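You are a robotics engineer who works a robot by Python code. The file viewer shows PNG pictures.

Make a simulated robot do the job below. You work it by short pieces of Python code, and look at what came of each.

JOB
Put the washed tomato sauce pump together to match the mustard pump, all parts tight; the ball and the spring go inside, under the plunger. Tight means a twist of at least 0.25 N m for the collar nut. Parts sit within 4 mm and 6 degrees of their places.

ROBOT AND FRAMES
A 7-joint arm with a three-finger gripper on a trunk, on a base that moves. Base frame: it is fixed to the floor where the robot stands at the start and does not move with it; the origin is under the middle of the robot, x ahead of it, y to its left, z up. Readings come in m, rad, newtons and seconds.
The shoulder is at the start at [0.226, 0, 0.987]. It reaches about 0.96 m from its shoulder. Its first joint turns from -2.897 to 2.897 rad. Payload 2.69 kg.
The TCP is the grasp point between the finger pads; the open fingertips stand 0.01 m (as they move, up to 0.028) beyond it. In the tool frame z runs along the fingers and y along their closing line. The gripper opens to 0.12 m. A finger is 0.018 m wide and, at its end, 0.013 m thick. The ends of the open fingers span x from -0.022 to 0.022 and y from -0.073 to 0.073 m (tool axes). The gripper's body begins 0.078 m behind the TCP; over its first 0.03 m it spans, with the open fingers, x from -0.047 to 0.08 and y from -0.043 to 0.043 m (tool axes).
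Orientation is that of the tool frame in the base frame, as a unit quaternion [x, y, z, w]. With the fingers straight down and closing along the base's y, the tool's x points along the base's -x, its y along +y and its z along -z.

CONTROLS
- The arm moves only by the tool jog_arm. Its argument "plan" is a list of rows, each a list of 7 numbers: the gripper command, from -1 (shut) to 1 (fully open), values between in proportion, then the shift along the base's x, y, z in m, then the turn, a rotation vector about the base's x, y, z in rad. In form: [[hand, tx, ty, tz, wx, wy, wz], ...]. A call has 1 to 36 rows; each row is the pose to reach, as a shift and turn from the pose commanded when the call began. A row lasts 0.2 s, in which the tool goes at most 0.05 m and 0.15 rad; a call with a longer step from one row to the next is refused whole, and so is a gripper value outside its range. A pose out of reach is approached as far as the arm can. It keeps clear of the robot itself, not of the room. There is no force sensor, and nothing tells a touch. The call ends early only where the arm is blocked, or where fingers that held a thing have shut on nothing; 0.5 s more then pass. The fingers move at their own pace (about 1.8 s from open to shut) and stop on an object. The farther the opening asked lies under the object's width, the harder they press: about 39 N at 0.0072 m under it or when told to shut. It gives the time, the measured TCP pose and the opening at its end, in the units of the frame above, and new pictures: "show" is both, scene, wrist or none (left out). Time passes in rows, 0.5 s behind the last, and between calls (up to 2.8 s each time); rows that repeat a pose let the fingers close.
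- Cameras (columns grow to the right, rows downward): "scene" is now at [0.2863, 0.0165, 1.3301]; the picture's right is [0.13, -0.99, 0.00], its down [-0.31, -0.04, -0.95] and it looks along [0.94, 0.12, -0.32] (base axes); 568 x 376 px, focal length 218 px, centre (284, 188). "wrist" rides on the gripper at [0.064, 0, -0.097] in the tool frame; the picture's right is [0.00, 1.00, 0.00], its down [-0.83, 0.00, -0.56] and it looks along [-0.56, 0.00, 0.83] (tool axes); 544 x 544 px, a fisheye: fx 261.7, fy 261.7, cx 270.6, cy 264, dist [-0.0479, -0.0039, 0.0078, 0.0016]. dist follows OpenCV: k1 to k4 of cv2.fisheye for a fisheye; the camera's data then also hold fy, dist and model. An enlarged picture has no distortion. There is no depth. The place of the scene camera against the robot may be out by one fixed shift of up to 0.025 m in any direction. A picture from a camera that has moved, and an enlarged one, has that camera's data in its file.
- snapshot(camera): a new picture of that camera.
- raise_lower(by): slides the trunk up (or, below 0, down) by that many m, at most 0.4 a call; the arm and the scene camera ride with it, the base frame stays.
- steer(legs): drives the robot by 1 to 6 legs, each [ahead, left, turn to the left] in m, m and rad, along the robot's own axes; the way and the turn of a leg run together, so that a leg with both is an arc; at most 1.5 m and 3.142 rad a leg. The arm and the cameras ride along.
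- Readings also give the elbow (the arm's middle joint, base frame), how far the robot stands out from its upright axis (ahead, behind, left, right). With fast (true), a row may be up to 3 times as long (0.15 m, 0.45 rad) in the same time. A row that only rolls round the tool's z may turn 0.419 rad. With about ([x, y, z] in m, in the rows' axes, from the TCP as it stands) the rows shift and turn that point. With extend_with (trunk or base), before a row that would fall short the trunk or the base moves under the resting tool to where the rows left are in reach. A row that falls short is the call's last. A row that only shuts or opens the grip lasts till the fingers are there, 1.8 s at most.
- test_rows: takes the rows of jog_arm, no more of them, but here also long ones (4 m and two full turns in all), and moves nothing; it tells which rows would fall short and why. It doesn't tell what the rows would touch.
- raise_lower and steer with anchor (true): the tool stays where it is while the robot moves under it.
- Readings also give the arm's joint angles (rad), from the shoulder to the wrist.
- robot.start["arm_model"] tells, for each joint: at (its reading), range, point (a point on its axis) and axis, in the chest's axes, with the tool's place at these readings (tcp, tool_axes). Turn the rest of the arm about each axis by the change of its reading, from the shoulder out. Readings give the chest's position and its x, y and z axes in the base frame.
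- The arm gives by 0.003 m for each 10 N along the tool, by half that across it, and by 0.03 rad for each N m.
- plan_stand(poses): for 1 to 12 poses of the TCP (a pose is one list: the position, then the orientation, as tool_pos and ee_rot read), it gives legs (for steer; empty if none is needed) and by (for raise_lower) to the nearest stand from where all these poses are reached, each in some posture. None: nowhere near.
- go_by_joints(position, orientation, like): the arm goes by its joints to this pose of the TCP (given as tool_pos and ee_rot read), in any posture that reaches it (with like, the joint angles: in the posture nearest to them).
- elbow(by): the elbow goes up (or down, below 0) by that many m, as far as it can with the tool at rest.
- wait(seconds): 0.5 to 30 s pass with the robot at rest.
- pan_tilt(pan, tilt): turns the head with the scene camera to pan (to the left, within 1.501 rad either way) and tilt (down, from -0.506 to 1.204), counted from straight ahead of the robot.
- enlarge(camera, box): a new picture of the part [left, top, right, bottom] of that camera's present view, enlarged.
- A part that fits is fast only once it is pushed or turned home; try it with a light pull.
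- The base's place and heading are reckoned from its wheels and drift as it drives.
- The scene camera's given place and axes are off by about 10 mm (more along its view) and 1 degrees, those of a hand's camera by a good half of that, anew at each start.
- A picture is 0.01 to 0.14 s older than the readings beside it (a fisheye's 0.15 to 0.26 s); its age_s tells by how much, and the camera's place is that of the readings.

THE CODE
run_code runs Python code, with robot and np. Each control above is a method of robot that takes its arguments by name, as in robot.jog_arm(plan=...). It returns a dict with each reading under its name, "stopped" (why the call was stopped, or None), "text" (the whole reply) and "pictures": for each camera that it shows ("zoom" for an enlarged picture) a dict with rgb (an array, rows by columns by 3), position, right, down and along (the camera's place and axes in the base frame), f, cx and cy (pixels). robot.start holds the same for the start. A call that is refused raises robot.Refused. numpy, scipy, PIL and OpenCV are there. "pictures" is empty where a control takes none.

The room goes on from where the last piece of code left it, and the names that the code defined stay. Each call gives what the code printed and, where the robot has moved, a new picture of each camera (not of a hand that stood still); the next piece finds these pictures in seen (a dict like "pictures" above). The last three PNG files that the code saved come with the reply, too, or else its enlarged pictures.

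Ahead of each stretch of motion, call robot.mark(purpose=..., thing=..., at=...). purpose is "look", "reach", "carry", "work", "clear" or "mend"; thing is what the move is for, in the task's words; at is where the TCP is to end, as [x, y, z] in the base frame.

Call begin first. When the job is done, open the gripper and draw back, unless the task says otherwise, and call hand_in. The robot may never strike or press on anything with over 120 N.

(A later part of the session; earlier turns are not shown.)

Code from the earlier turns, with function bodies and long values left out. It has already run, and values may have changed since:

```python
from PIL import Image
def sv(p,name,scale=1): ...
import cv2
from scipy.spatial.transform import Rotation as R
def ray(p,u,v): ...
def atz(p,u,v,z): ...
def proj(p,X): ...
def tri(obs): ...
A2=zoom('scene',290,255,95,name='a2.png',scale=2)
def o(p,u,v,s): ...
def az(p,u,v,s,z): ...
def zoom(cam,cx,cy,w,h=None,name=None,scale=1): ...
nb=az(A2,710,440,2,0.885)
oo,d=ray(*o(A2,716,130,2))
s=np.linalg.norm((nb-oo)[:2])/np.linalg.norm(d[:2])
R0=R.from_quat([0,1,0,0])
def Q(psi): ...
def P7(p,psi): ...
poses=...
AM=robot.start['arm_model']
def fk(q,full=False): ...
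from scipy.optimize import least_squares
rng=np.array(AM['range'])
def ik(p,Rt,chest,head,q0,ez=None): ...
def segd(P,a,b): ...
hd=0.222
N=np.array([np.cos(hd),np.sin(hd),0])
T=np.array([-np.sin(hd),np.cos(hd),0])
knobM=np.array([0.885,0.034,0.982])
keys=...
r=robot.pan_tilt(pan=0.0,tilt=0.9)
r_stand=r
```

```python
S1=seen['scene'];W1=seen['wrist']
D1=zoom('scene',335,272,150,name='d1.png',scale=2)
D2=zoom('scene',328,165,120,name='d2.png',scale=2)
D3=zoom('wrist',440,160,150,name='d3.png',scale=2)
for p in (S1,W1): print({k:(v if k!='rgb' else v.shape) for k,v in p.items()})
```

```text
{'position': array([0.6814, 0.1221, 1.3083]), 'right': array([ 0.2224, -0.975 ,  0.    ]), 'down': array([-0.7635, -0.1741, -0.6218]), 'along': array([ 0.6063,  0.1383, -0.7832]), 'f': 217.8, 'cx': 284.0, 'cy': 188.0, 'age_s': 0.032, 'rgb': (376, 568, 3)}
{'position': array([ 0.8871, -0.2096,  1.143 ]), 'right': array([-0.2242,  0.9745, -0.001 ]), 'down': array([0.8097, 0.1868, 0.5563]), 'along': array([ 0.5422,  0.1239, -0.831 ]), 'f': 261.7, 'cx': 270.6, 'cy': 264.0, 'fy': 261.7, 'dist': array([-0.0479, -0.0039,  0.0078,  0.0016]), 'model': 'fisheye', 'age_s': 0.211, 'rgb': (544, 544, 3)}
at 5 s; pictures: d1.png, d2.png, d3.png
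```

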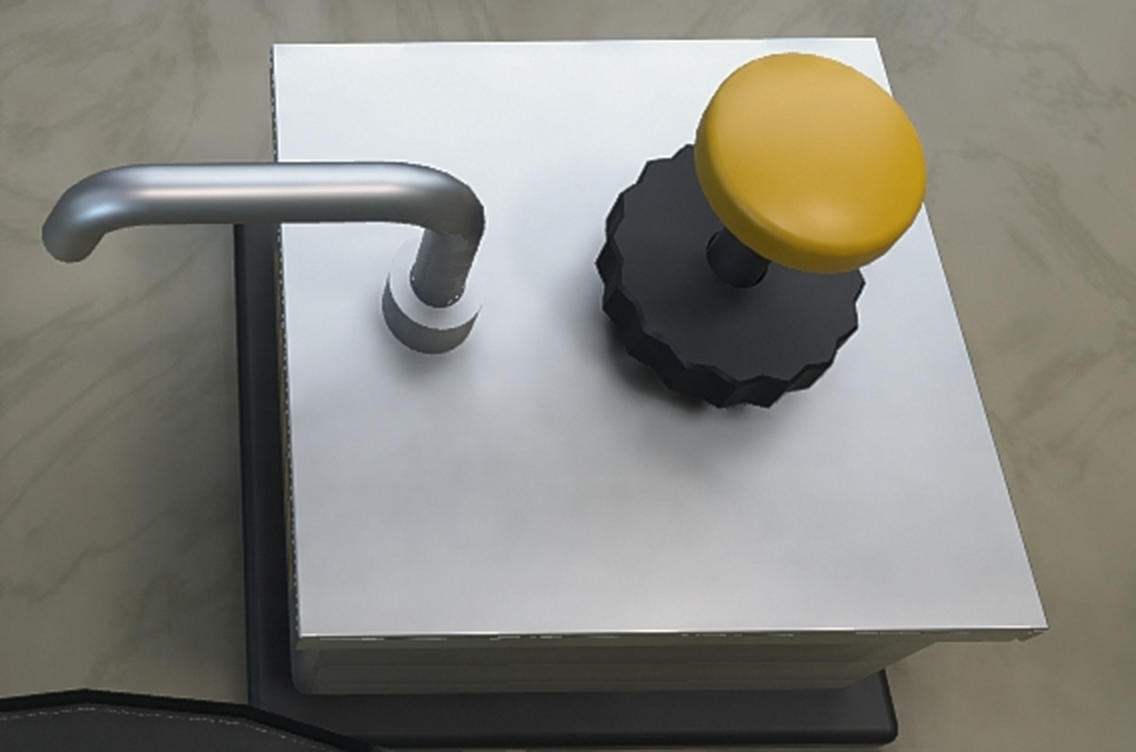

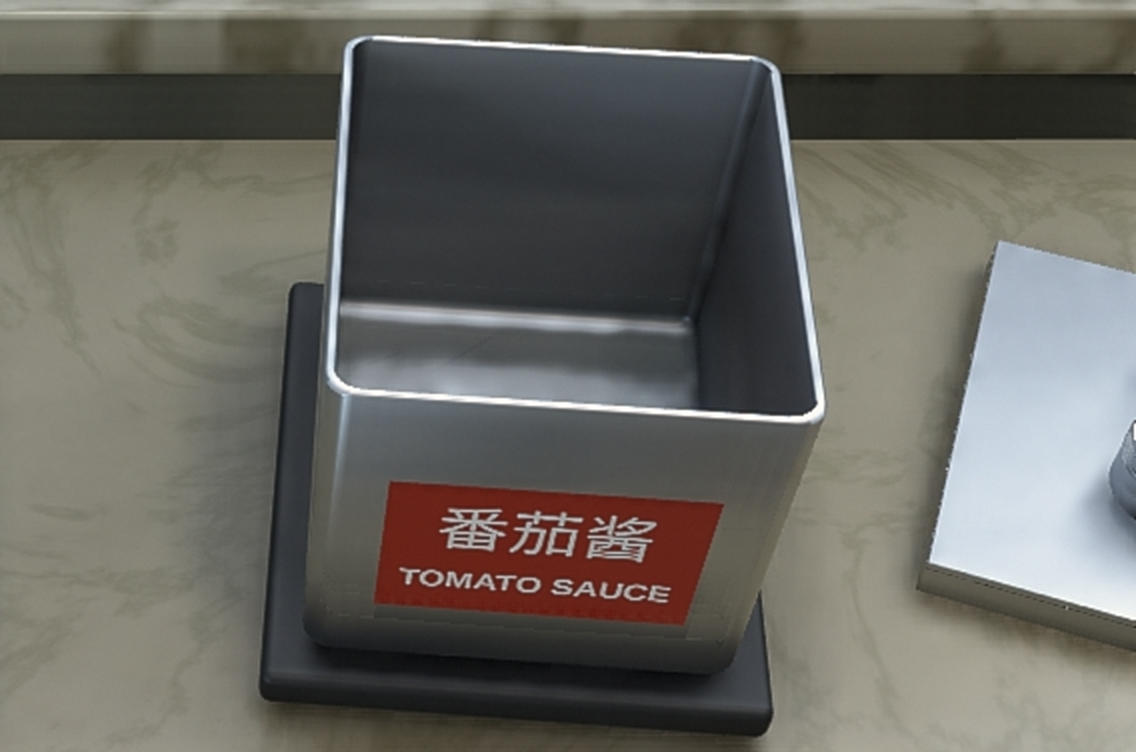

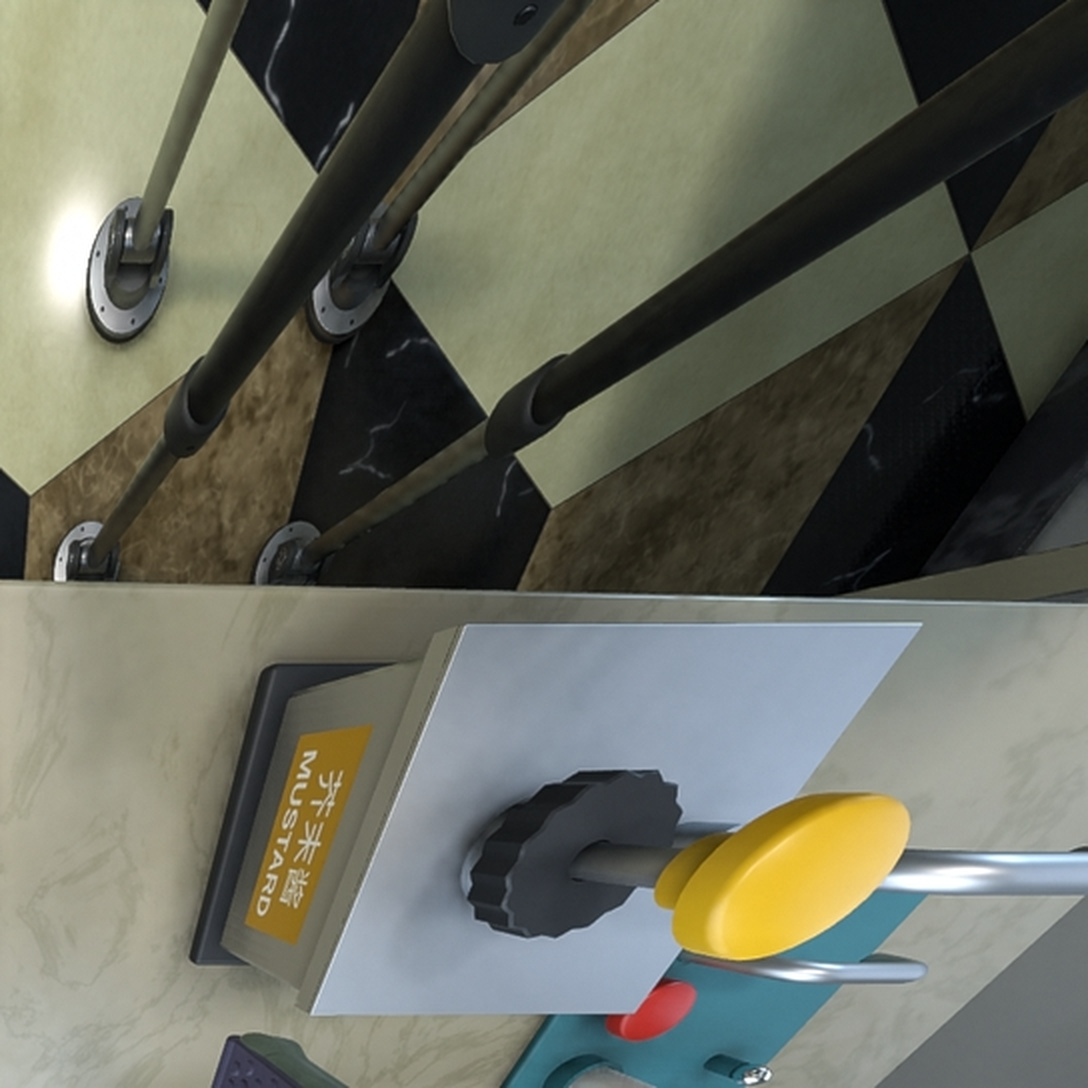

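```python
import time
STOPS=[]
def tiles(cam,boxes):
    return [robot.enlarge(camera=cam,box=[int(x) for x in b])['pictures']['zoom'] for b in boxes]
WB=[[x,y,x+130,y+130] for x in (27,147,267,387) for y in (35,155,275)]
SB=[[x,y,x+115,y+76] for x in (110,218,326,434) for y in (125,195,265)]
def capture(r,name,cmd=None,scene=False):
    t0=time.time()
    w=robot.snapshot(camera='wrist')['pictures']['wrist']
    st=dict(name=name,r=r,w=w,wt=tiles('wrist',WB),cmd=cmd)
    if scene:
        st['s']=robot.snapshot(camera='scene')['pictures']['scene'];st['st']=tiles('scene',SB)
    STOPS.append(st);print('captured',name,len(STOPS)-1,round(time.time()-t0,1),'s')
    return st
st=capture(r_stand,'stand',scene=True)
print([round(t['f']) for t in st['wt']])
E1=zoom('scene',215,195,100,name='e1.png',scale=2)
E2=zoom('scene',215,240,100,name='e2.png',scale=2)
E3=zoom('wrist',285,295,110,name='e3.png',scale=2)
E4=zoom('scene',392,175,95)
```

```text
captured stand 0 8.1 s
[318, 457, 259, 495, 926, 852, 489, 920, 848, 319, 445, 259]
at 5 s; pictures: e1.png, e2.png, e3.png
```

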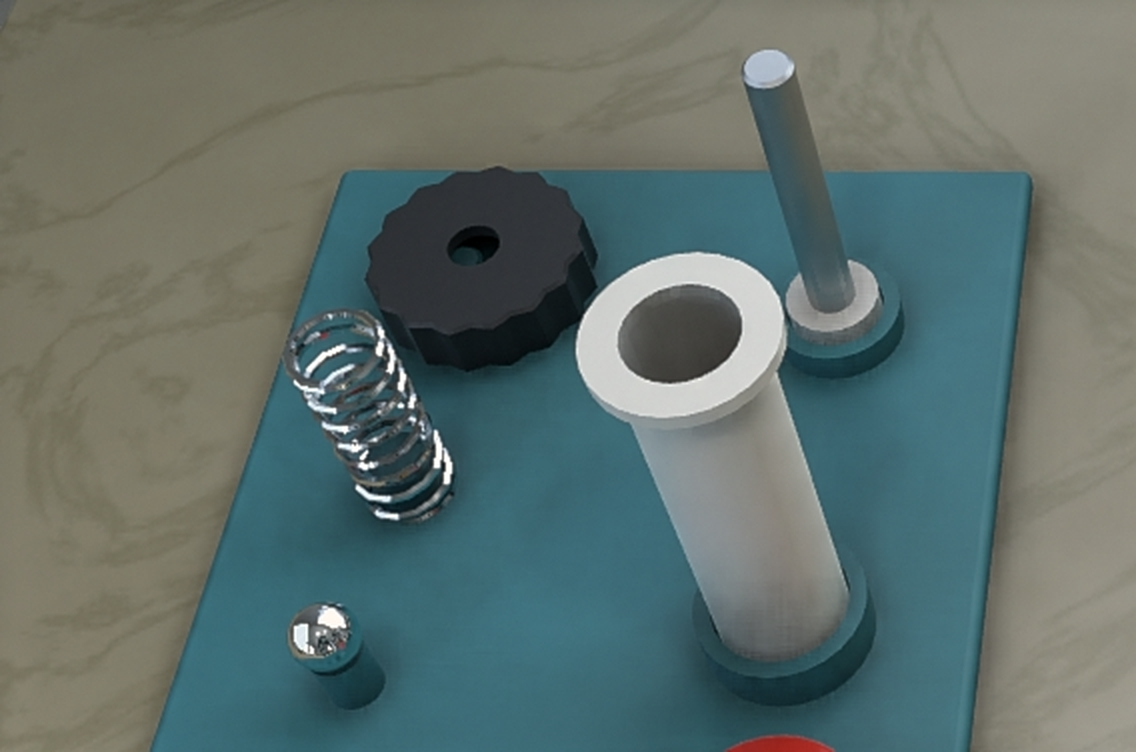

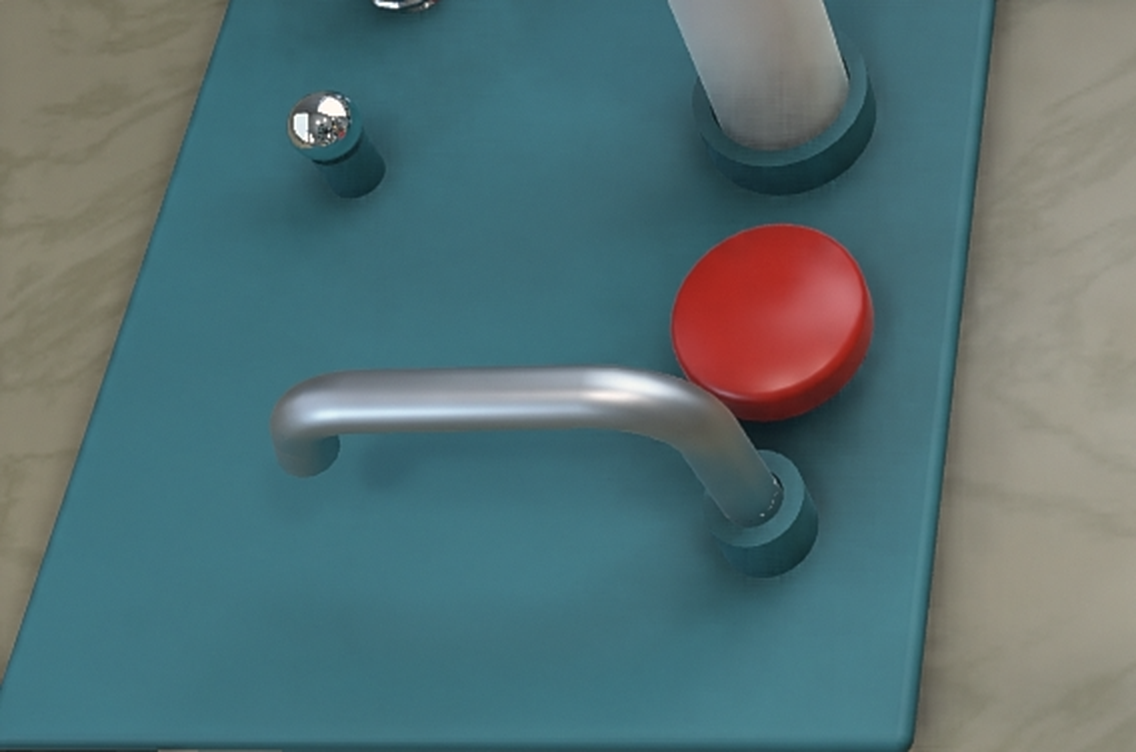

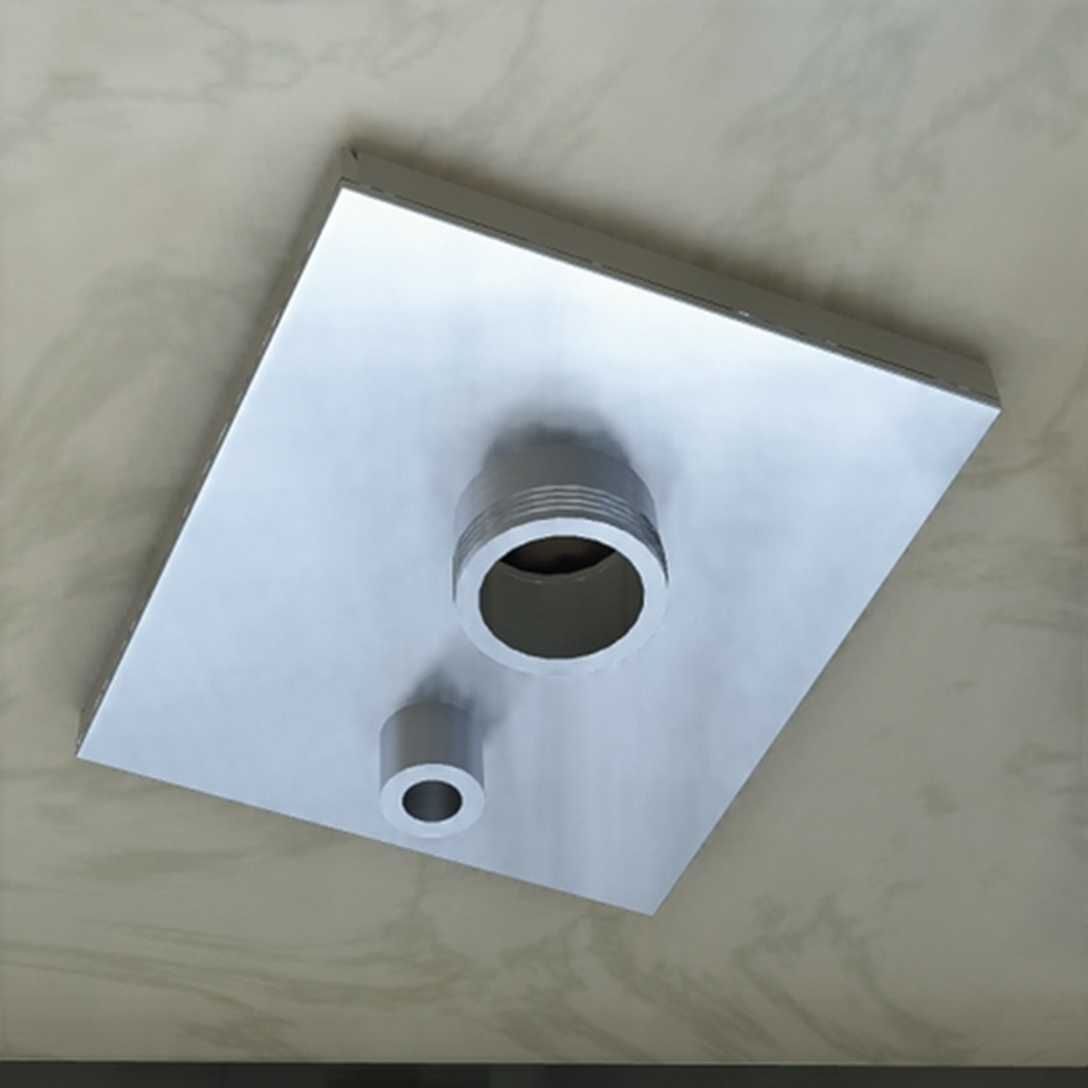

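```python
def o(p,u,v,s): return (p,(u+0.5)/s,(v+0.5)/s)
def camT(p): # (position, R with columns right,down,along)
    M=np.stack([p['right'],p['down'],p['along']],1);U,_,Vt=np.linalg.svd(M);return np.array(p['position'],float),U@Vt
def withT(p,Tc):
    q=dict(p);q['position']=Tc[0];q['right'],q['down'],q['along']=Tc[1].T;return q
GR=0.0006
gn=np.arange(0.74,1.40,GR);gt=np.arange(0.40,-0.75,-GR)
GN,GT=np.meshgrid(gn[::-1],gt,indexing='ij')
GXY=GN[...,None]*N[:2]+GT[...,None]*T[:2]
def ortho(ts,Tc,z):
    X=np.concatenate([GXY,np.full(GN.shape+(1,),z)],-1)
    c=((X-Tc[0])@Tc[1]).astype(np.float32);ok=c[...,2]>0.02
    x=c[...,0]/np.where(ok,c[...,2],1);y=c[...,1]/np.where(ok,c[...,2],1)
    out=np.zeros(GN.shape+(3,),np.uint8);hp=np.zeros(GN.shape,np.float32);mask=np.zeros(GN.shape,bool)
    for t in sorted(ts,key=lambda t:t['f']):
        u=t['cx']+t['f']*x-0.5;v=t['cy']+t['f']*y-0.5;H,W=t['rgb'].shape[:2]
        m=ok&(u>1)&(u<W-2)&(v>1)&(v<H-2)
        if m.sum()<100: continue
        im=cv2.remap(cv2.GaussianBlur(t['rgb'],(0,0),0.7),u.astype(np.float32),v.astype(np.float32),cv2.INTER_LINEAR,borderMode=cv2.BORDER_REPLICATE)
        g=np.log(im.astype(np.float32).mean(-1)+5)
        h=cv2.GaussianBlur(g,(0,0),1.0)-cv2.GaussianBlur(g,(0,0),6)
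        out[m]=im[m];hp[m]=h[m];mask|=m
    return out,hp,mask
st=STOPS[0]
ow=ortho(st['wt'],camT(st['w']),0.76);os_=ortho(st['st'],camT(st['s']),0.76)
Image.fromarray(np.vstack([ow[0],os_[0]])).resize((1150,1320)).save('o1.png')
Image.fromarray(np.clip(128+np.vstack([ow[1],os_[1]])*2000,0,255).astype(np.uint8)).resize((1150,1320)).save('o2.png')
sv(E4,'e4.png',2)
```

```text
at 5 s; pictures: o1.png, o2.png, e4.png
```

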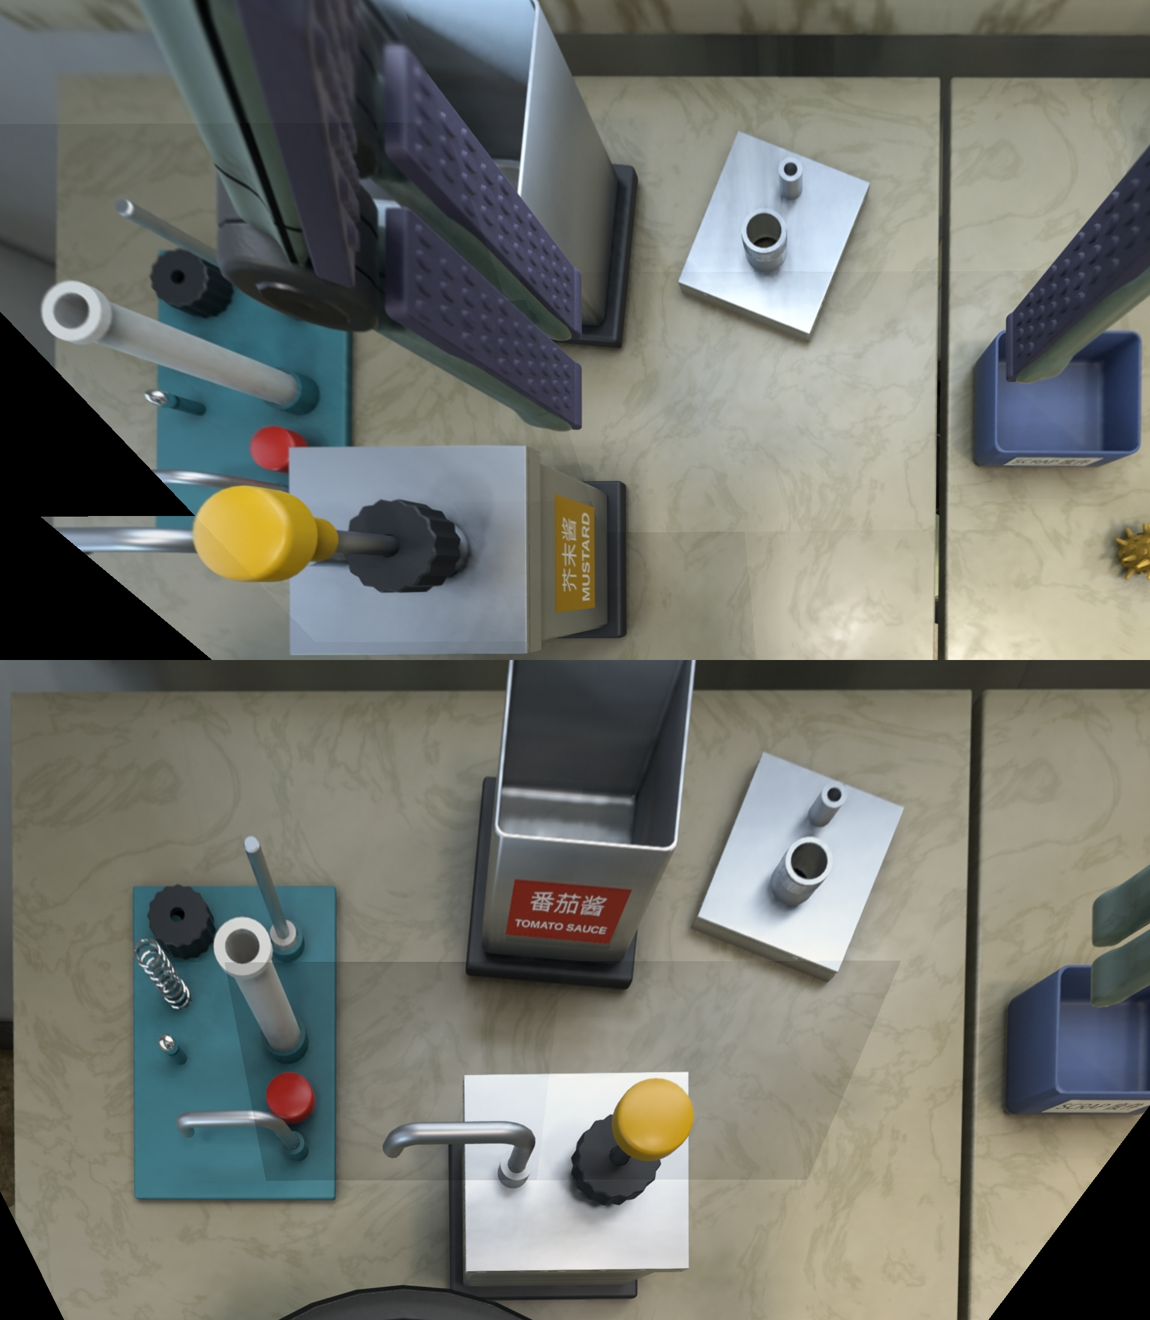

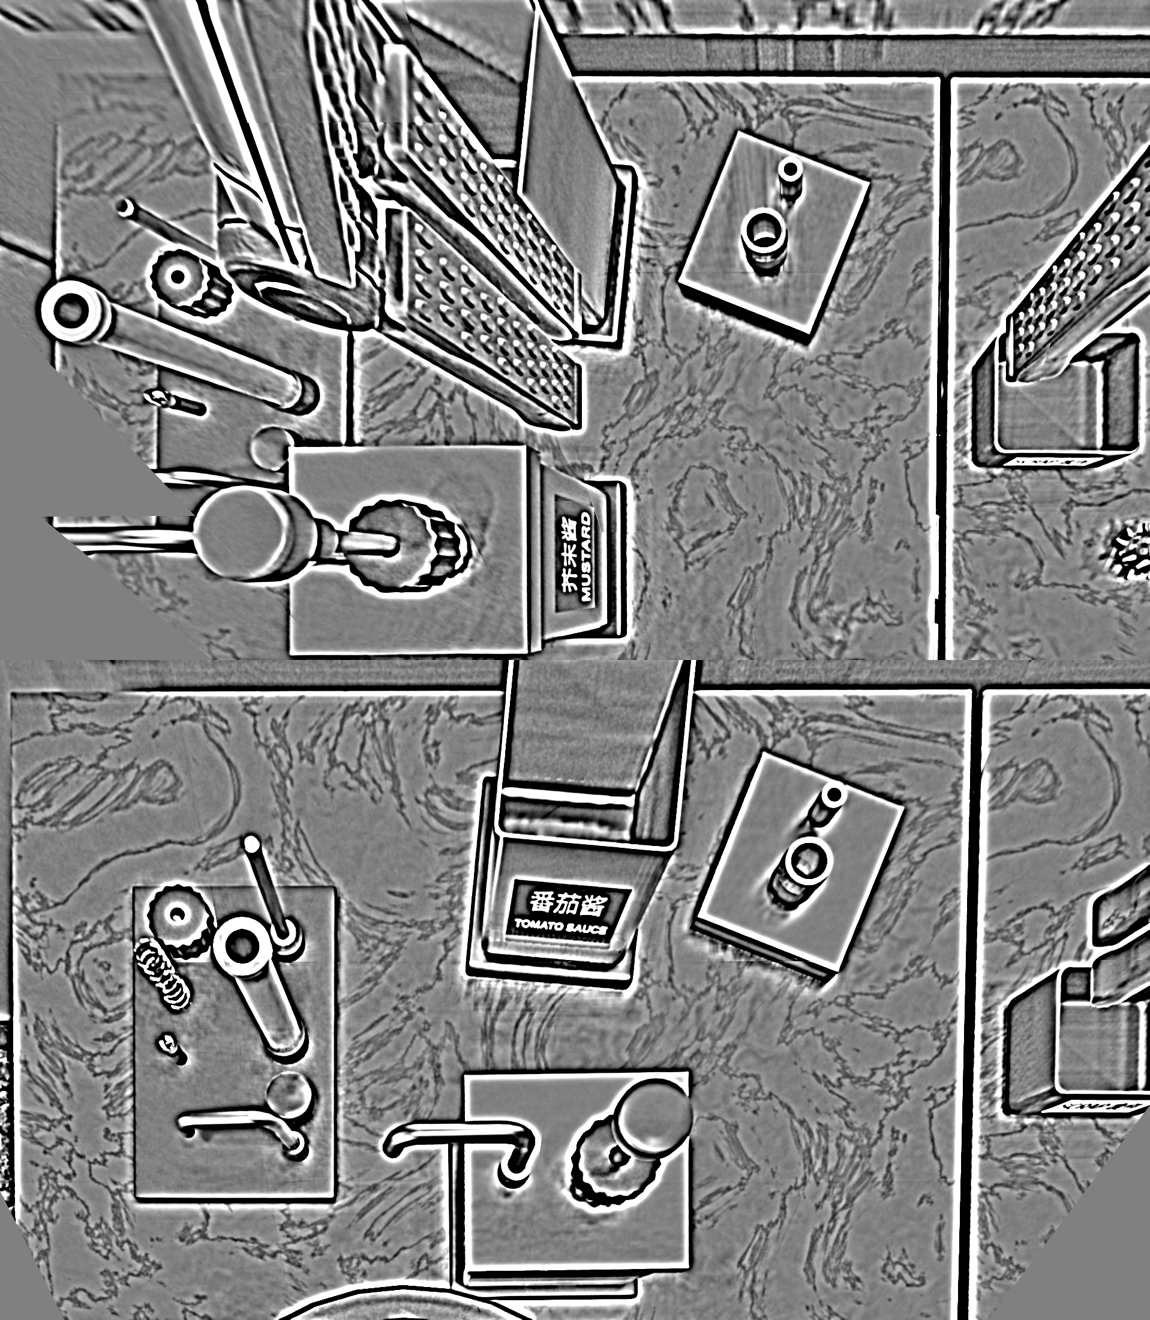

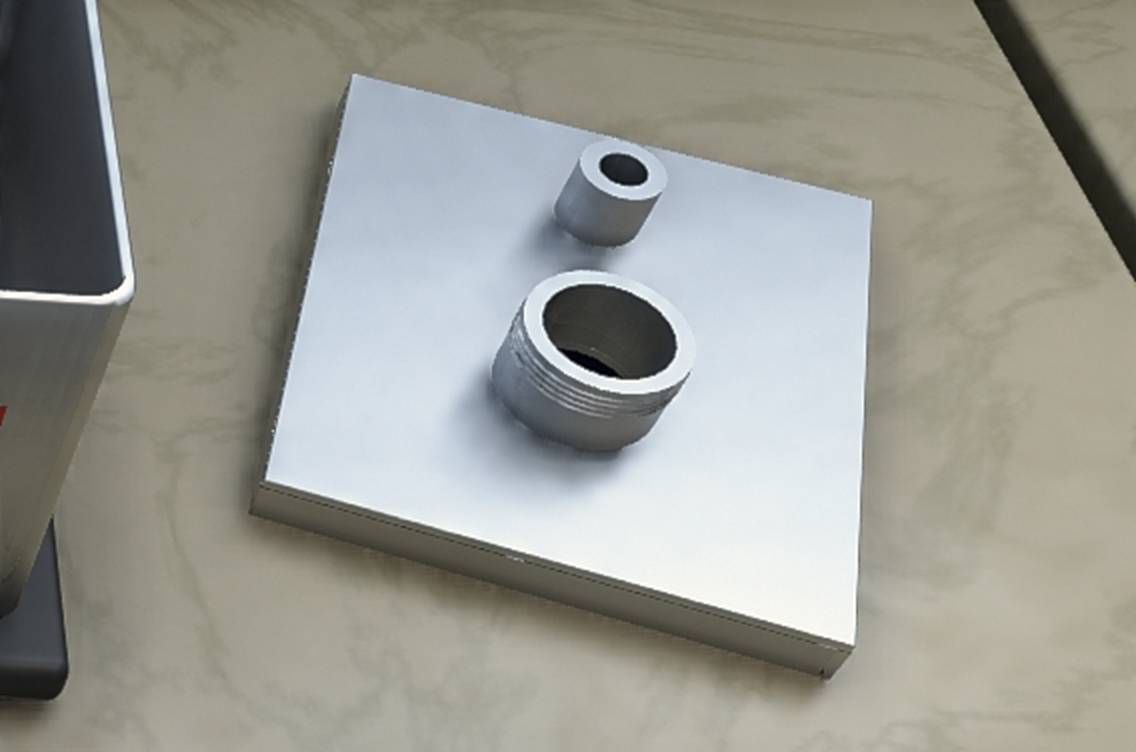

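```python
VIEWS=[];MATCH=[]
CAL=dict(z=0.76,he=np.zeros(6))
# nominal hand-eye
ca,sa=0.8314,0.5557
HE_R=np.array([[0,1,0],[-ca,0,-sa],[-sa,0,ca]]).T; U,_,Vt=np.linalg.svd(HE_R);HE_R=U@Vt
HE_t=np.array([0.064,0,-0.097])
def handeye(he=None):
    he=CAL['he'] if he is None else he
    return HE_t+he[:3], R.from_rotvec(he[3:]).as_matrix()@HE_R
def tablemask(out,hp,mask):
    f=cv2.GaussianBlur(out,(0,0),2).astype(np.float32)+1
    rg=f[...,0]/f[...,1];bg=f[...,2]/f[...,1]
    col=(rg>0.93)&(rg<1.15)&(bg>0.68)&(bg<1.03)&(f[...,1]>60)
    bad=(np.abs(hp)>0.075)|~col|~mask
    bad=cv2.dilate(bad.astype(np.uint8),np.ones((17,17),np.uint8))>0
    return ~bad
def prep(v):
    out,hp,mask=ortho(v['ts'],v['T'],CAL['z']);m=tablemask(out,hp,mask)
    v['o']=(np.where(m,hp,0).astype(np.float32),m,(v['T'][0].copy(),v['T'][1].copy()),CAL['z']);v['oim']=out
def g2ray(v,r_,c_):
    n=gn[-1]-r_*GR;t=gt[0]-c_*GR
    X=np.outer(n,N)+np.outer(t,T);X[:,2]=v['o'][3];Tc=v['o'][2]
    d=(X-Tc[0])@Tc[1];return d/np.linalg.norm(d,axis=1)[:,None]
def match(i,j,S=20,P=28,step=36,thr=0.6):
    a,ma=VIEWS[i]['o'][:2];b,mb=VIEWS[j]['o'][:2];res=[]
    H,W=a.shape
    for r_ in range(P+S,H-P-S-1,step):
        for c_ in range(P+S,W-P-S-1,step):
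            if ma[r_-P:r_+P+1,c_-P:c_+P+1].mean()<0.85 or mb[r_-P:r_+P+1,c_-P:c_+P+1].mean()<0.7: continue
            cc=cv2.matchTemplate(b[r_-P-S:r_+P+S+1,c_-P-S:c_+P+S+1],a[r_-P:r_+P+1,c_-P:c_+P+1],cv2.TM_CCOEFF_NORMED)
            y,x=np.unravel_index(np.argmax(cc),cc.shape)
            if cc[y,x]<thr or cc[y,x]>0.9999 or y in(0,2*S) or x in (0,2*S): continue
            w=cc[y-1:y+2,x-1:x+2].astype(float)
            g=np.array([(w[2,1]-w[0,1])/2,(w[1,2]-w[1,0])/2]);hxy=(w[2,2]+w[0,0]-w[0,2]-w[2,0])/4
            Hh=np.array([[w[2,1]+w[0,1]-2*w[1,1],hxy],[hxy,w[1,2]+w[1,0]-2*w[1,1]]])
            if np.linalg.eigvalsh(Hh)[1]>-0.012: continue
            d=-np.linalg.solve(Hh,g)
            if np.abs(d).max()>1.2: continue
            res.append([r_,c_,r_+y-S+d[0],c_+x-S+d[1]])
    res=np.array(res)
    if len(res)<8: return None
    Hm,inl=cv2.findHomography(res[:,:2],res[:,2:],cv2.RANSAC,2.0);res=res[inl.ravel()>0]
    if len(res)<8: return None
    return (i,j,g2ray(VIEWS[i],res[:,0],res[:,1]),g2ray(VIEWS[j],res[:,2],res[:,3]))
def hit(Tc,rays,z):
    d=rays@Tc[1].T;return Tc[0][:2]+d[:,:2]*((z-Tc[0][2])/d[:,2])[:,None]
CH=[]
def toolpose(r):
    # fuse FK of the joints with the TCP reading
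    cx=np.mean([c['chest position'][:2] for c in CH],0); 
    zs=[c['chest position'][2] for c in CH if abs(c['chest position'][2]-r['chest position'][2])<0.004]
    h=np.mean([np.arctan2(c['chest axes'][0][1],c['chest axes'][0][0]) for c in CH])
    Rc=R.from_rotvec([0,0,h]).as_matrix();tp,Rt=fk(r['joint angles'])
    return Rc@tp+np.r_[cx,np.mean(zs)],Rc@Rt
def BA(verbose=True):
    n=len(VIEWS);T0=[v['T'] for v in VIEWS]
    TP=[toolpose(v['r']) if v['cam']=='w' else None for v in VIEWS]
    def unpack(x):
        Rs=R.from_rotvec(x[7:].reshape(n,6)[:,3:]).as_matrix()
        return [(T0[k][0]+x[7+6*k:10+6*k],Rs[k]@T0[k][1]) for k in range(n)]
    def f(x,rep=False):
        Ts=unpack(x);z=x[6];ht,hR=handeye(x[:6]);r=[x[:3]/0.005,x[3:6]/0.01];info=[]
        for k,v in enumerate(VIEWS):
            if v['cam']=='w':
                p,Rt=TP[k];Rv=Ts[k][1]@hR.T;pv=Ts[k][0]-Rv@ht
                dp=pv-p;dr=R.from_matrix(Rv@Rt.T).as_rotvec();w=v.get('w',1)
                r+=[dp/0.0006*w,dr/0.0015*w]
            else:
                dp=Ts[k][0]-v['T0'][0];dr=R.from_matrix(Ts[k][1]@v['T0'][1].T).as_rotvec();r+=[dp/0.025,dr/0.017]
            info.append((v['name'],dp*1000,dr*1000))
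        ms=[]
        for i,j,a,b in MATCH:
            e=(hit(Ts[i],a,z)-hit(Ts[j],b,z))/((Ts[0][0][2]-z)/0.52);ms.append((i,j,len(a),round(float(np.sqrt((e**2).mean()))*1000,2)))
            e=e.ravel()/0.0004;r.append(e/np.sqrt(np.sqrt(1+e**2)))
        return (info,ms) if rep else np.concatenate(r)
    s=least_squares(f,np.r_[CAL['he'],CAL['z'],np.zeros(6*n)],x_scale=0.001,method='lm')
    for v,Tn in zip(VIEWS,unpack(s.x)): v['T']=Tn
    CAL['he']=s.x[:6];CAL['z']=s.x[6]
    if verbose:
        sd=np.sqrt(np.diag(np.linalg.inv(s.jac.T@s.jac)))
        print('he mm/mrad',(s.x[:6]*1000).round(2),'z',round(s.x[6],4),'sd',(sd[:7]*1000).round(2))
        info,ms=f(s.x,True)
        for a in info: print('  ',a[0],a[1].round(2),a[2].round(2))
        print(ms[-8:])
def addview(st,cam):
    p=st['w'] if cam=='w' else st['s']
    v=dict(name=st['name']+'_'+cam,cam=cam,ts=st['wt'] if cam=='w' else st['st'],r=st['r'],T0=camT(p),T=camT(p))
    if cam=='w':
        pp,Rt=toolpose(st['r']);ht,hR=handeye();v['T']=(pp+Rt@ht,Rt@hR)
    VIEWS.append(v);prep(v);st['v'+cam]=v;return len(VIEWS)-1
CH.append(r_stand)
print(toolpose(r_stand))
addview(st,'s');addview(st,'w')
m=match(1,0,S=90,thr=0.45);print(len(m[2]));MATCH[:]=[m];BA()
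for v in VIEWS: prep(v)
m=match(1,0,S=10);print(len(m[2]));MATCH[:]=[m];BA()
Es=withT(E4,VIEWS[0]['T']);Ew=withT(E3,VIEWS[1]['T'])
for nm,a,b in [('neck',(610,330),(561,597)),('sock',(623,169),(432,801)),('c1',(266,480),(1000,410)),('c2',(856,644),(342,187)),('c3',(872,200),(77,755)),('c4',(353,73),(653,916))]:
    print(nm,tri([o(Es,*a,2),o(Ew,*b,2)]))
```

```text
(array([ 0.9497, -0.1955,  1.0467]), array([[-0.9755, -0.2202, -0.0007],
       [-0.2202,  0.9755,  0.0007],
       [ 0.0005,  0.0008, -1.    ]]))
161
he mm/mrad [ 0.5  -0.43 -0.78 -3.4  -3.39 -2.86] z 0.7409 sd [ 4.91  4.98  4.91  1.55  1.79  8.49 25.19]
   stand_s [  9.8   13.17 -19.39] [ 2.4  19.3  -6.18]
   stand_w [-0.01 -0.01  0.01] [ 0.1  -0.06  0.07]
[(1, 0, 161, 0.41)]
290
he mm/mrad [ 0.46 -0.4  -0.81 -2.96 -1.54 -3.12] z 0.7399 sd [ 4.91  4.98  4.91  1.5   1.52  8.54 25.22]
   stand_s [  9.05  13.51 -19.7 ] [ 2.02 19.55 -6.01]
   stand_w [-0.01 -0.01  0.01] [ 0.08 -0.02  0.07]
[(1, 0, 290, 0.15)]
neck (array([ 1.2062, -0.1013,  0.7779]), [0.0002449806558327858, 0.0002449806558326849])
sock (array([ 1.2738, -0.112 ,  0.7734]), [8.135428927063184e-05, 8.135428927082556e-05])
c1 (array([ 1.1573, -0.0204,  0.7542]), [0.00014029824986262957, 0.00014029824986242222])
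c2 (array([ 1.1339, -0.1626,  0.755 ]), [0.0001561807739057555, 0.00015618077390589053])
c3 (array([ 1.2967, -0.1887,  0.7547]), [0.00023885135299015845, 0.00023885135299023429])
c4 (array([ 1.32  , -0.0465,  0.7546]), [0.00010510019797891197, 0.00010510019797872924])
at 5 s; pictures: none, as the robot has not moved
```

```python
from scipy.interpolate import CubicSpline,PchipInterpolator
from scipy.ndimage import gaussian_filter1d
CMD=dict(p=toolpose(r_stand)[0].copy(),psi=0.2222,tilt=np.zeros(3),g=1.0)
def G(w): return float(np.clip(w/0.06-1,-1,1))
LOG=[]
def plan_rows(wps,v=0.04,w=0.13,blend=0.6,ramp=2.0,hold=0):
    # wps: list of (pos, psi, grip); rounded polyline with eased speed
    K=np.array([np.r_[CMD['p'],CMD['psi'],CMD['g']]]+[np.r_[p,ps,g] for p,ps,g in wps])
    d=np.maximum(np.maximum(np.linalg.norm(np.diff(K[:,:3],axis=0),axis=1)/v,np.abs(np.diff(K[:,3]))/w),1e-3)
    s=np.r_[0,np.cumsum(d)];L=s[-1];ss=np.linspace(0,L,600)
    Y=np.stack([np.interp(ss,s,K[:,i]) for i in range(5)],1)
    if len(wps)>1 and blend>0:
        pad=599;Yp=np.vstack([2*Y[0]-Y[pad:0:-1],Y,2*Y[-1]-Y[-2:-pad-2:-1]])
        Y=gaussian_filter1d(Yp,min(blend/L*600,140),axis=0,mode='nearest')[pad:-pad]
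    n=max(1,int(np.ceil(L+min(ramp,L))));rr=min(ramp,n/2)
    tt=np.linspace(0,n,n*20+1);vel=np.minimum(1,np.minimum(tt,n-tt)/max(rr,1e-6));u=np.r_[0,np.cumsum((vel[1:]+vel[:-1])/2)];u=u/u[-1]*L
    P=np.stack([np.interp(u[20::20],ss,Y[:,i]) for i in range(5)],1);P[-1]=K[-1]
    return np.vstack([P]+[P[-1:]]*hold)
def torows(P,tilt=None):
    rows=[];Rc=R.from_rotvec(CMD['tilt'])*Q(CMD['psi'])
    for k,x in enumerate(P):
        tl=CMD['tilt'] if tilt is None else CMD['tilt']+(np.array(tilt)-CMD['tilt'])*(k+1)/len(P)
        rv=(R.from_rotvec(tl)*Q(x[3])*Rc.inv()).as_rotvec()
        rows.append([float(np.clip(x[4],-1,1))]+[float(a) for a in x[:3]-CMD['p']]+[float(a) for a in rv])
    return rows
def yaw(Rt,ref):
    a=np.arctan2(-Rt[0,1],Rt[1,1]);return ref+(a-ref+np.pi)%(2*np.pi)-np.pi
def report(r):
    p,Rt=toolpose(r);Rc=(R.from_rotvec(CMD['tilt'])*Q(CMD['psi'])).as_matrix()
    print('t',r['t'],'stopped',r['stopped'],'cmd',CMD['p'],round(CMD['psi'],4),'| fk-cmd mm',((p-CMD['p'])*1000).round(1),'read-cmd',((np.array(r['tool_pos'])-CMD['p'])*1000).round(1),'rot mrad',(R.from_matrix(Rt@Rc.T).as_rotvec()*1000).round(1))
    print('  grip',r['grip_width'],'q',r['joint angles'],'elbow',r['elbow'],'chest',r['chest position'])
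def run(P,tilt=None,**kw):
    global LAST
    rows=torows(P,tilt);assert len(rows)<=36,len(rows)
    t=robot.test_rows(plan=rows)['text']
    if 'every row is in reach' not in t: raise RuntimeError(t)
    r=robot.jog_arm(plan=rows,**kw)
    CMD['p']=P[-1,:3].copy();CMD['psi']=float(P[-1,3]);CMD['g']=float(P[-1,4])
    if tilt is not None: CMD['tilt']=np.array(tilt,float)
    CH.append(r);LOG.append((dict(CMD),r));LAST=r;report(r)
    if r['stopped']: print(r['text'])
    return r
def move(wps,tilt=None,**kw): return run(plan_rows(wps,**kw),tilt)
def reg(name,r=None,w=1,nb=3,ba=True):
    r=r or LAST
    st=capture(r,name,cmd=dict(CMD));i=addview(st,'w');VIEWS[i]['w']=w
    m=match(i,0,S=45,thr=0.5,step=44)
    def f(x):
        Tn=(VIEWS[i]['T'][0]+x[:3],R.from_rotvec(x[3:]).as_matrix()@VIEWS[i]['T'][1])
        return np.r_[(hit(Tn,m[2],CAL['z'])-hit(VIEWS[0]['T'],m[3],CAL['z'])).ravel()/0.0004,x[:3]/0.01,x[3:]/0.01]
    x=least_squares(f,np.zeros(6),loss='soft_l1',x_scale=0.001).x
    VIEWS[i]['T']=(VIEWS[i]['T'][0]+x[:3],R.from_rotvec(x[3:]).as_matrix()@VIEWS[i]['T'][1]);prep(VIEWS[i])
    if abs(VIEWS[0]['o'][3]-CAL['z'])>0.002 or np.linalg.norm(VIEWS[0]['o'][2][0]-VIEWS[0]['T'][0])>0.002:
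        for v in VIEWS[:i]: prep(v)
    ov=sorted(range(1,i),key=lambda j:-(VIEWS[j]['o'][1]&VIEWS[i]['o'][1]).sum())[:nb]
    for j in [0]+ov:
        m=match(i,j,S=10)
        if m is not None: MATCH.append(m)
    if ba: BA()
    return st
robot.mark(purpose='reach',thing='lid of the tomato sauce pump',at=[1.2,-0.102,0.79])
r=move([([1.19,-0.104,0.97],1.411,G(0.075))])
st=reg('lidhi')
```

```text
t 8.1 stopped None cmd [ 1.19  -0.104  0.97 ] 1.411 | fk-cmd mm [ 0.4 -1.4 -0.5] read-cmd [ 0.5 -1.3 -1.9] rot mrad [1.2 5.8 2. ]
  grip 0.0761 q [1.306, 1.808, -1.41, 1.344, 1.773, -1.782, -1.112] elbow [0.8431, -0.1754, 1.1233] chest [0.5546, 0.0926, 1.0338]
captured lidhi 1 6.0 s
he mm/mrad [-1.03 -1.12 -1.09 -3.38 -2.09 -0.08] z 0.7592 sd [2.35 2.46 4.9  1.06 1.06 7.79 5.98]
   stand_s [ 19.54  -4.64 -26.89] [ 2.1  19.23 -4.24]
   stand_w [-0.01 -0.03  0.07] [-0.45  0.09  4.75]
   lidhi_w [-0.    0.03 -0.05] [ 0.28  0.47 -4.74]
[(1, 0, 290, 0.15), (2, 0, 219, 0.14), (2, 1, 235, 0.15)]
at 8 s; pictures: scene, wrist, 065_zoom.png, 066_zoom.png, 067_zoom.png
```

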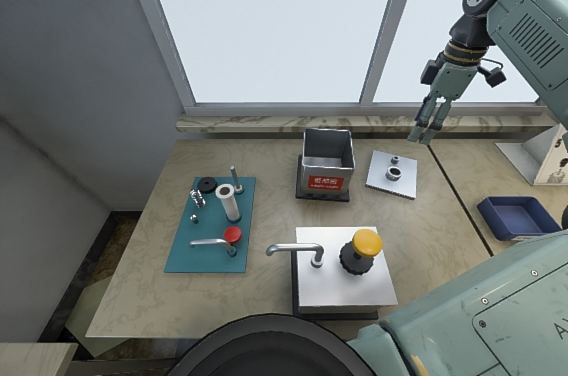

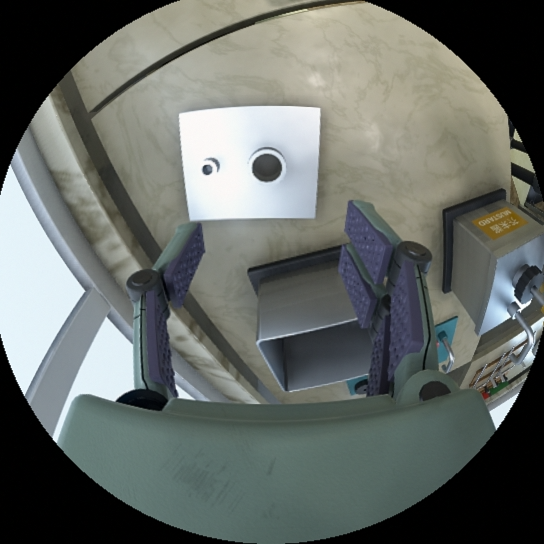

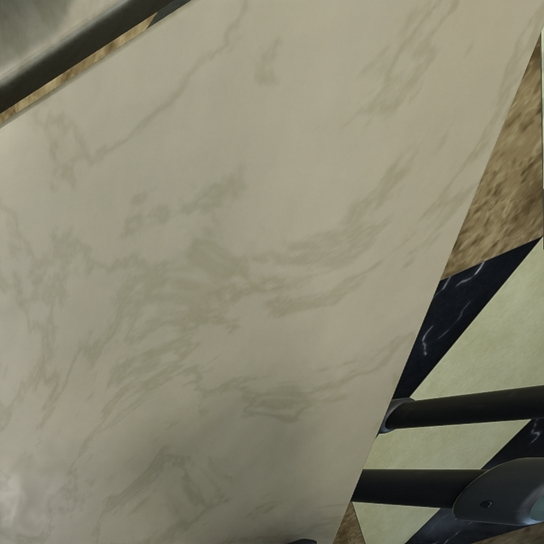

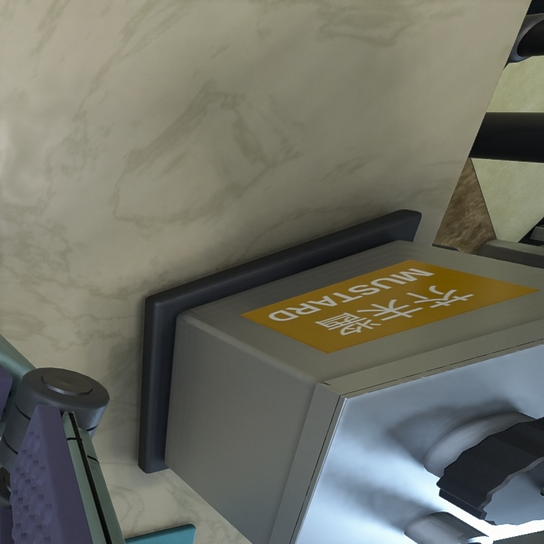

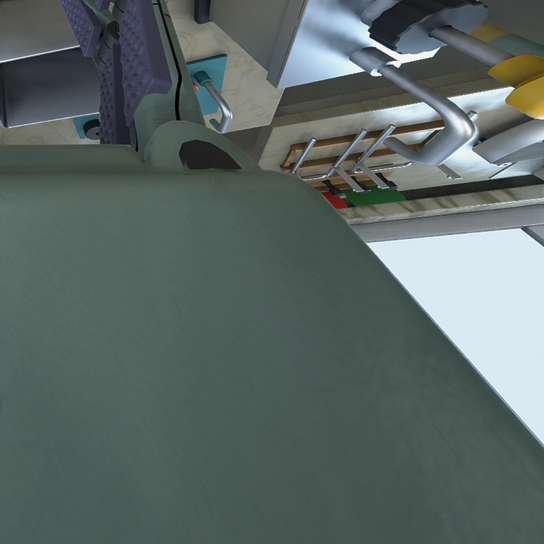

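```python
import inspect
from scipy.ndimage import map_coordinates
def zat(view,X,size,cam=None):
    # enlarged picture round world point X, 'size' metres across
    cam=cam or ('wrist' if view['cam']=='w' else 'scene')
    p=withT(W1 if cam=='wrist' else S1,view['T']);uv=proj(p,X);d=np.array(X)-view['T'][0]
    px=size/np.linalg.norm(d)*261.7 if cam=='wrist' else size/(d@view['T'][1][:,2])*217.8*568/376
    return withT(zoom(cam,uv[0],uv[1],max(px,24 if cam=='wrist' else 36)),view['T'])
def circ(x,y,z,r,a0=0,a1=2*np.pi,n=72):
    a=np.linspace(a0,a1,n);return np.stack([x+r*np.cos(a),y+r*np.sin(a),np.full(n,z)],1)
def arc(x,y,z,r,C,side,half=1.3,n=36): # side 0: near half, 1: far half
    a=np.arctan2(C[1]-y,C[0]-x)+np.pi*side;return circ(x,y,z,r,a-half,a+half,n)
def seg(a,b,n=30,m=0.05): return np.array(a)+np.linspace(m,1-m,n)[:,None]*(np.array(b)-np.array(a))
def sil(a,b,r,C,n=20):
    a=np.array(a,float);b=np.array(b,float);ax=(b-a)/np.linalg.norm(b-a);d=C-a;d=d-ax*(d@ax);D=np.linalg.norm(d);e1=d/D;e2=np.cross(ax,e1);c=min(r/D,0.999);s=np.sqrt(1-c*c)
    return [seg(a+r*(c*e1+k*s*e2),b+r*(c*e1+k*s*e2),n,0.0) for k in(1,-1)]
def rect(x,y,z,L,W,a):
    e1=np.array([np.cos(a),np.sin(a),0]);e2=np.array([-np.sin(a),np.cos(a),0]);c=np.array([x,y,z])
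    return [c+e1*L/2*i+e2*W/2*j for i,j in[(1,1),(-1,1),(-1,-1),(1,-1)]]
def edges(p,uv,S):
    tg=np.gradient(uv,axis=0);tg/=np.linalg.norm(tg,axis=1)[:,None]+1e-12;nr=np.stack([-tg[:,1],tg[:,0]],1)
    if 'bl' not in p: p['bl']=cv2.GaussianBlur(np.sqrt(p['rgb'].astype(np.float32))*16,(0,0),0.8)
    im=p['bl'];H,W=im.shape[:2];s=np.arange(-S-1,S+1.01,0.25)
    pr=0
    for k in(-1.5,0,1.5):
        P=uv[:,None,:]+s[None,:,None]*nr[:,None,:]+k*tg[:,None,:]-0.5
        pr=pr+np.stack([map_coordinates(im[...,c],[P[...,1],P[...,0]],order=1,mode='nearest') for c in range(3)],-1)/3
    g=np.linalg.norm(gaussian_filter1d(pr,2,axis=1,order=1),axis=-1)*4
    pk=np.zeros_like(g);pk[:,1:-1]=np.where((g[:,1:-1]>=g[:,2:])&(g[:,1:-1]>g[:,:-2]),g[:,1:-1],0)
    k=np.argmax(np.sqrt(pk)*np.exp(-0.5*(s/(S*0.8))**2),1);k=np.clip(k,1,len(s)-2);i=np.arange(len(uv))
    den=g[i,k-1]+g[i,k+1]-2*g[i,k];d=s[k]+0.25*np.clip(0.5*(g[i,k-1]-g[i,k+1])/np.where(den<-1e-9,den,-1),-1,1)
    ok=(pk[i,k]>1.5)&(uv[:,0]>3)&(uv[:,0]<W-3)&(uv[:,1]>3)&(uv[:,1]<H-3)
    return uv+d[:,None]*nr,nr,ok
def fit(model,P,free,ims,Ss=(10,5,3,2),prior={},quiet=False):
    P=dict(P);ims=[(i,None) if isinstance(i,dict) else i for i in ims]
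    def curves(P,p,tags): return [proj(p,c) for t,c in model(P,p['position']) if (tags is None and not t.startswith('_')) or (tags is not None and t in tags)]
    P0=dict(P)
    for S in Ss:
        E=[[edges(p,uv,S) for uv in curves(P,p,tg)] for p,tg in ims]
        def f(x,rep=False):
            Pn=dict(P);Pn.update(zip(free,x))
            rs=[np.concatenate([((uv-e)*nr).sum(1)[ok] for uv,(e,nr,ok) in zip(curves(Pn,p,tg),Ei)]) for (p,tg),Ei in zip(ims,E)]
            if rep: return rs
            r=np.concatenate(rs);c=max(0.5,S/4);r=np.sign(r)*c*np.sqrt(np.log1p((r/c)**2))
            return np.r_[r,[(Pn[k]-P0[k])/s_*3 for k,s_ in prior.items()]]
        s=least_squares(f,[P[k] for k in free],x_scale=0.001,method='lm');P.update(zip(free,map(float,s.x)))
    if not quiet: print({k:round(P[k],4) for k in free},'median px',[round(float(np.median(np.abs(r))),2) if len(r) else None for r in f(s.x,True)])
    return P
def overlay(p,curves,s=1.5):
    im=cv2.resize(p['rgb'],None,fx=s,fy=s,interpolation=cv2.INTER_CUBIC).copy()
    for t,c in curves:
        for u in proj(p,c):
            if np.all(np.abs(u)<3000): cv2.circle(im,(int((u[0]*s-0.5)*16),int((u[1]*s-0.5)*16)),14,(0,255,0) if t.startswith('_') else (255,0,255),-1,cv2.LINE_AA,4)
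    return im
def show(model,P,ims,name='ov.png',s=1.3,cols=2):
    L=[overlay(p,model(P,p['position']) if model else [],s) for p in [i if isinstance(i,dict) else i[0] for i in ims]]
    rows=[L[i:i+cols] for i in range(0,len(L),cols)];W=max(sum(a.shape[1] for a in r) for r in rows);out=[]
    for r in rows:
        h=max(a.shape[0] for a in r);x=np.hstack([np.pad(a,((0,h-a.shape[0]),(0,0),(0,0))) for a in r]);out.append(np.pad(x,((0,0),(0,W-x.shape[1]),(0,0))))
    Image.fromarray(np.vstack(out)).save(name)
def lidm(P,C):
    a=P['a'];e=np.array([np.cos(a),np.sin(a)]);e2=np.array([-e[1],e[0]]);nk=np.array([P['x'],P['y']]);c=nk+e*P['off']+e2*P['lat'];sk=nk+e*P['so']+e2*P['slat']
    k=rect(c[0],c[1],P['z'],P['L'],P['W'],a)
    return [('e%d'%i,seg(k[i],k[(i+1)%4])) for i in range(4)]+[('ni',circ(*nk,P['z']+P['nh'],P['nri'])),('no',circ(*nk,P['z']+P['nh'],P['nro'])),('si',circ(*sk,P['z']+P['sh'],P['sri'],n=36)),('so',circ(*sk,P['z']+P['sh'],P['sro'],n=36))]
Es=withT(E4,VIEWS[0]['T']);Ew=withT(E3,VIEWS[1]['T'])
pt={nm:tri([o(Es,*a,2),o(Ew,*b,2)])[0] for nm,a,b in [('neck',(610,330),(561,597)),('sock',(623,169),(432,801)),('c1',(266,480),(1000,410)),('c2',(856,644),(342,187)),('c3',(872,200),(77,755)),('c4',(353,73),(653,916))]}
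print(pt)
cc=np.mean([pt['c%d'%i] for i in(1,2,3,4)],0)
LID=dict(x=pt['neck'][0],y=pt['neck'][1],z=cc[2],a=np.arctan2(*(pt['c4']-pt['c1'])[[1,0]]),L=np.linalg.norm(pt['c4']-pt['c1']),W=np.linalg.norm(pt['c2']-pt['c1']),off=np.linalg.norm((cc-pt['neck'])[:2]),lat=0,slat=0,so=np.linalg.norm((pt['sock']-pt['neck'])[:2]),nh=0.022,sh=0.018,nri=0.0162,nro=0.021,sri=0.0062,sro=0.011)
F1=zat(VIEWS[2],cc,0.19)
ims=[Es,Ew,F1]
LID=fit(lidm,LID,list(LID),ims,Ss=(5,3,2))
show(lidm,LID,ims)
F2=zoom('wrist',312,330,150,name='f2.png',scale=2)
F3=zoom('wrist',275,250,260,name='f3.png',scale=2)
```

```text
{'neck': array([ 1.1925, -0.1072,  0.7954]), 'sock': array([ 1.2569, -0.1172,  0.7911]), 'c1': array([ 1.1458, -0.0302,  0.7728]), 'c2': array([ 1.1237, -0.1656,  0.7735]), 'c3': array([ 1.2788, -0.1902,  0.7733]), 'c4': array([ 1.3007, -0.0548,  0.7732])}
{'x': 1.1928, 'y': -0.1071, 'z': 0.7728, 'a': -0.1582, 'L': 0.1575, 'W': 0.1374, 'off': 0.02, 'lat': 0.0001, 'slat': 0.0, 'so': 0.0649, 'nh': 0.0223, 'sh': 0.0182, 'nri': 0.0159, 'nro': 0.0204, 'sri': 0.0061, 'sro': 0.0109} median px [0.15, 0.11, 0.11]
at 8 s; pictures: ov.png, f2.png, f3.png
```

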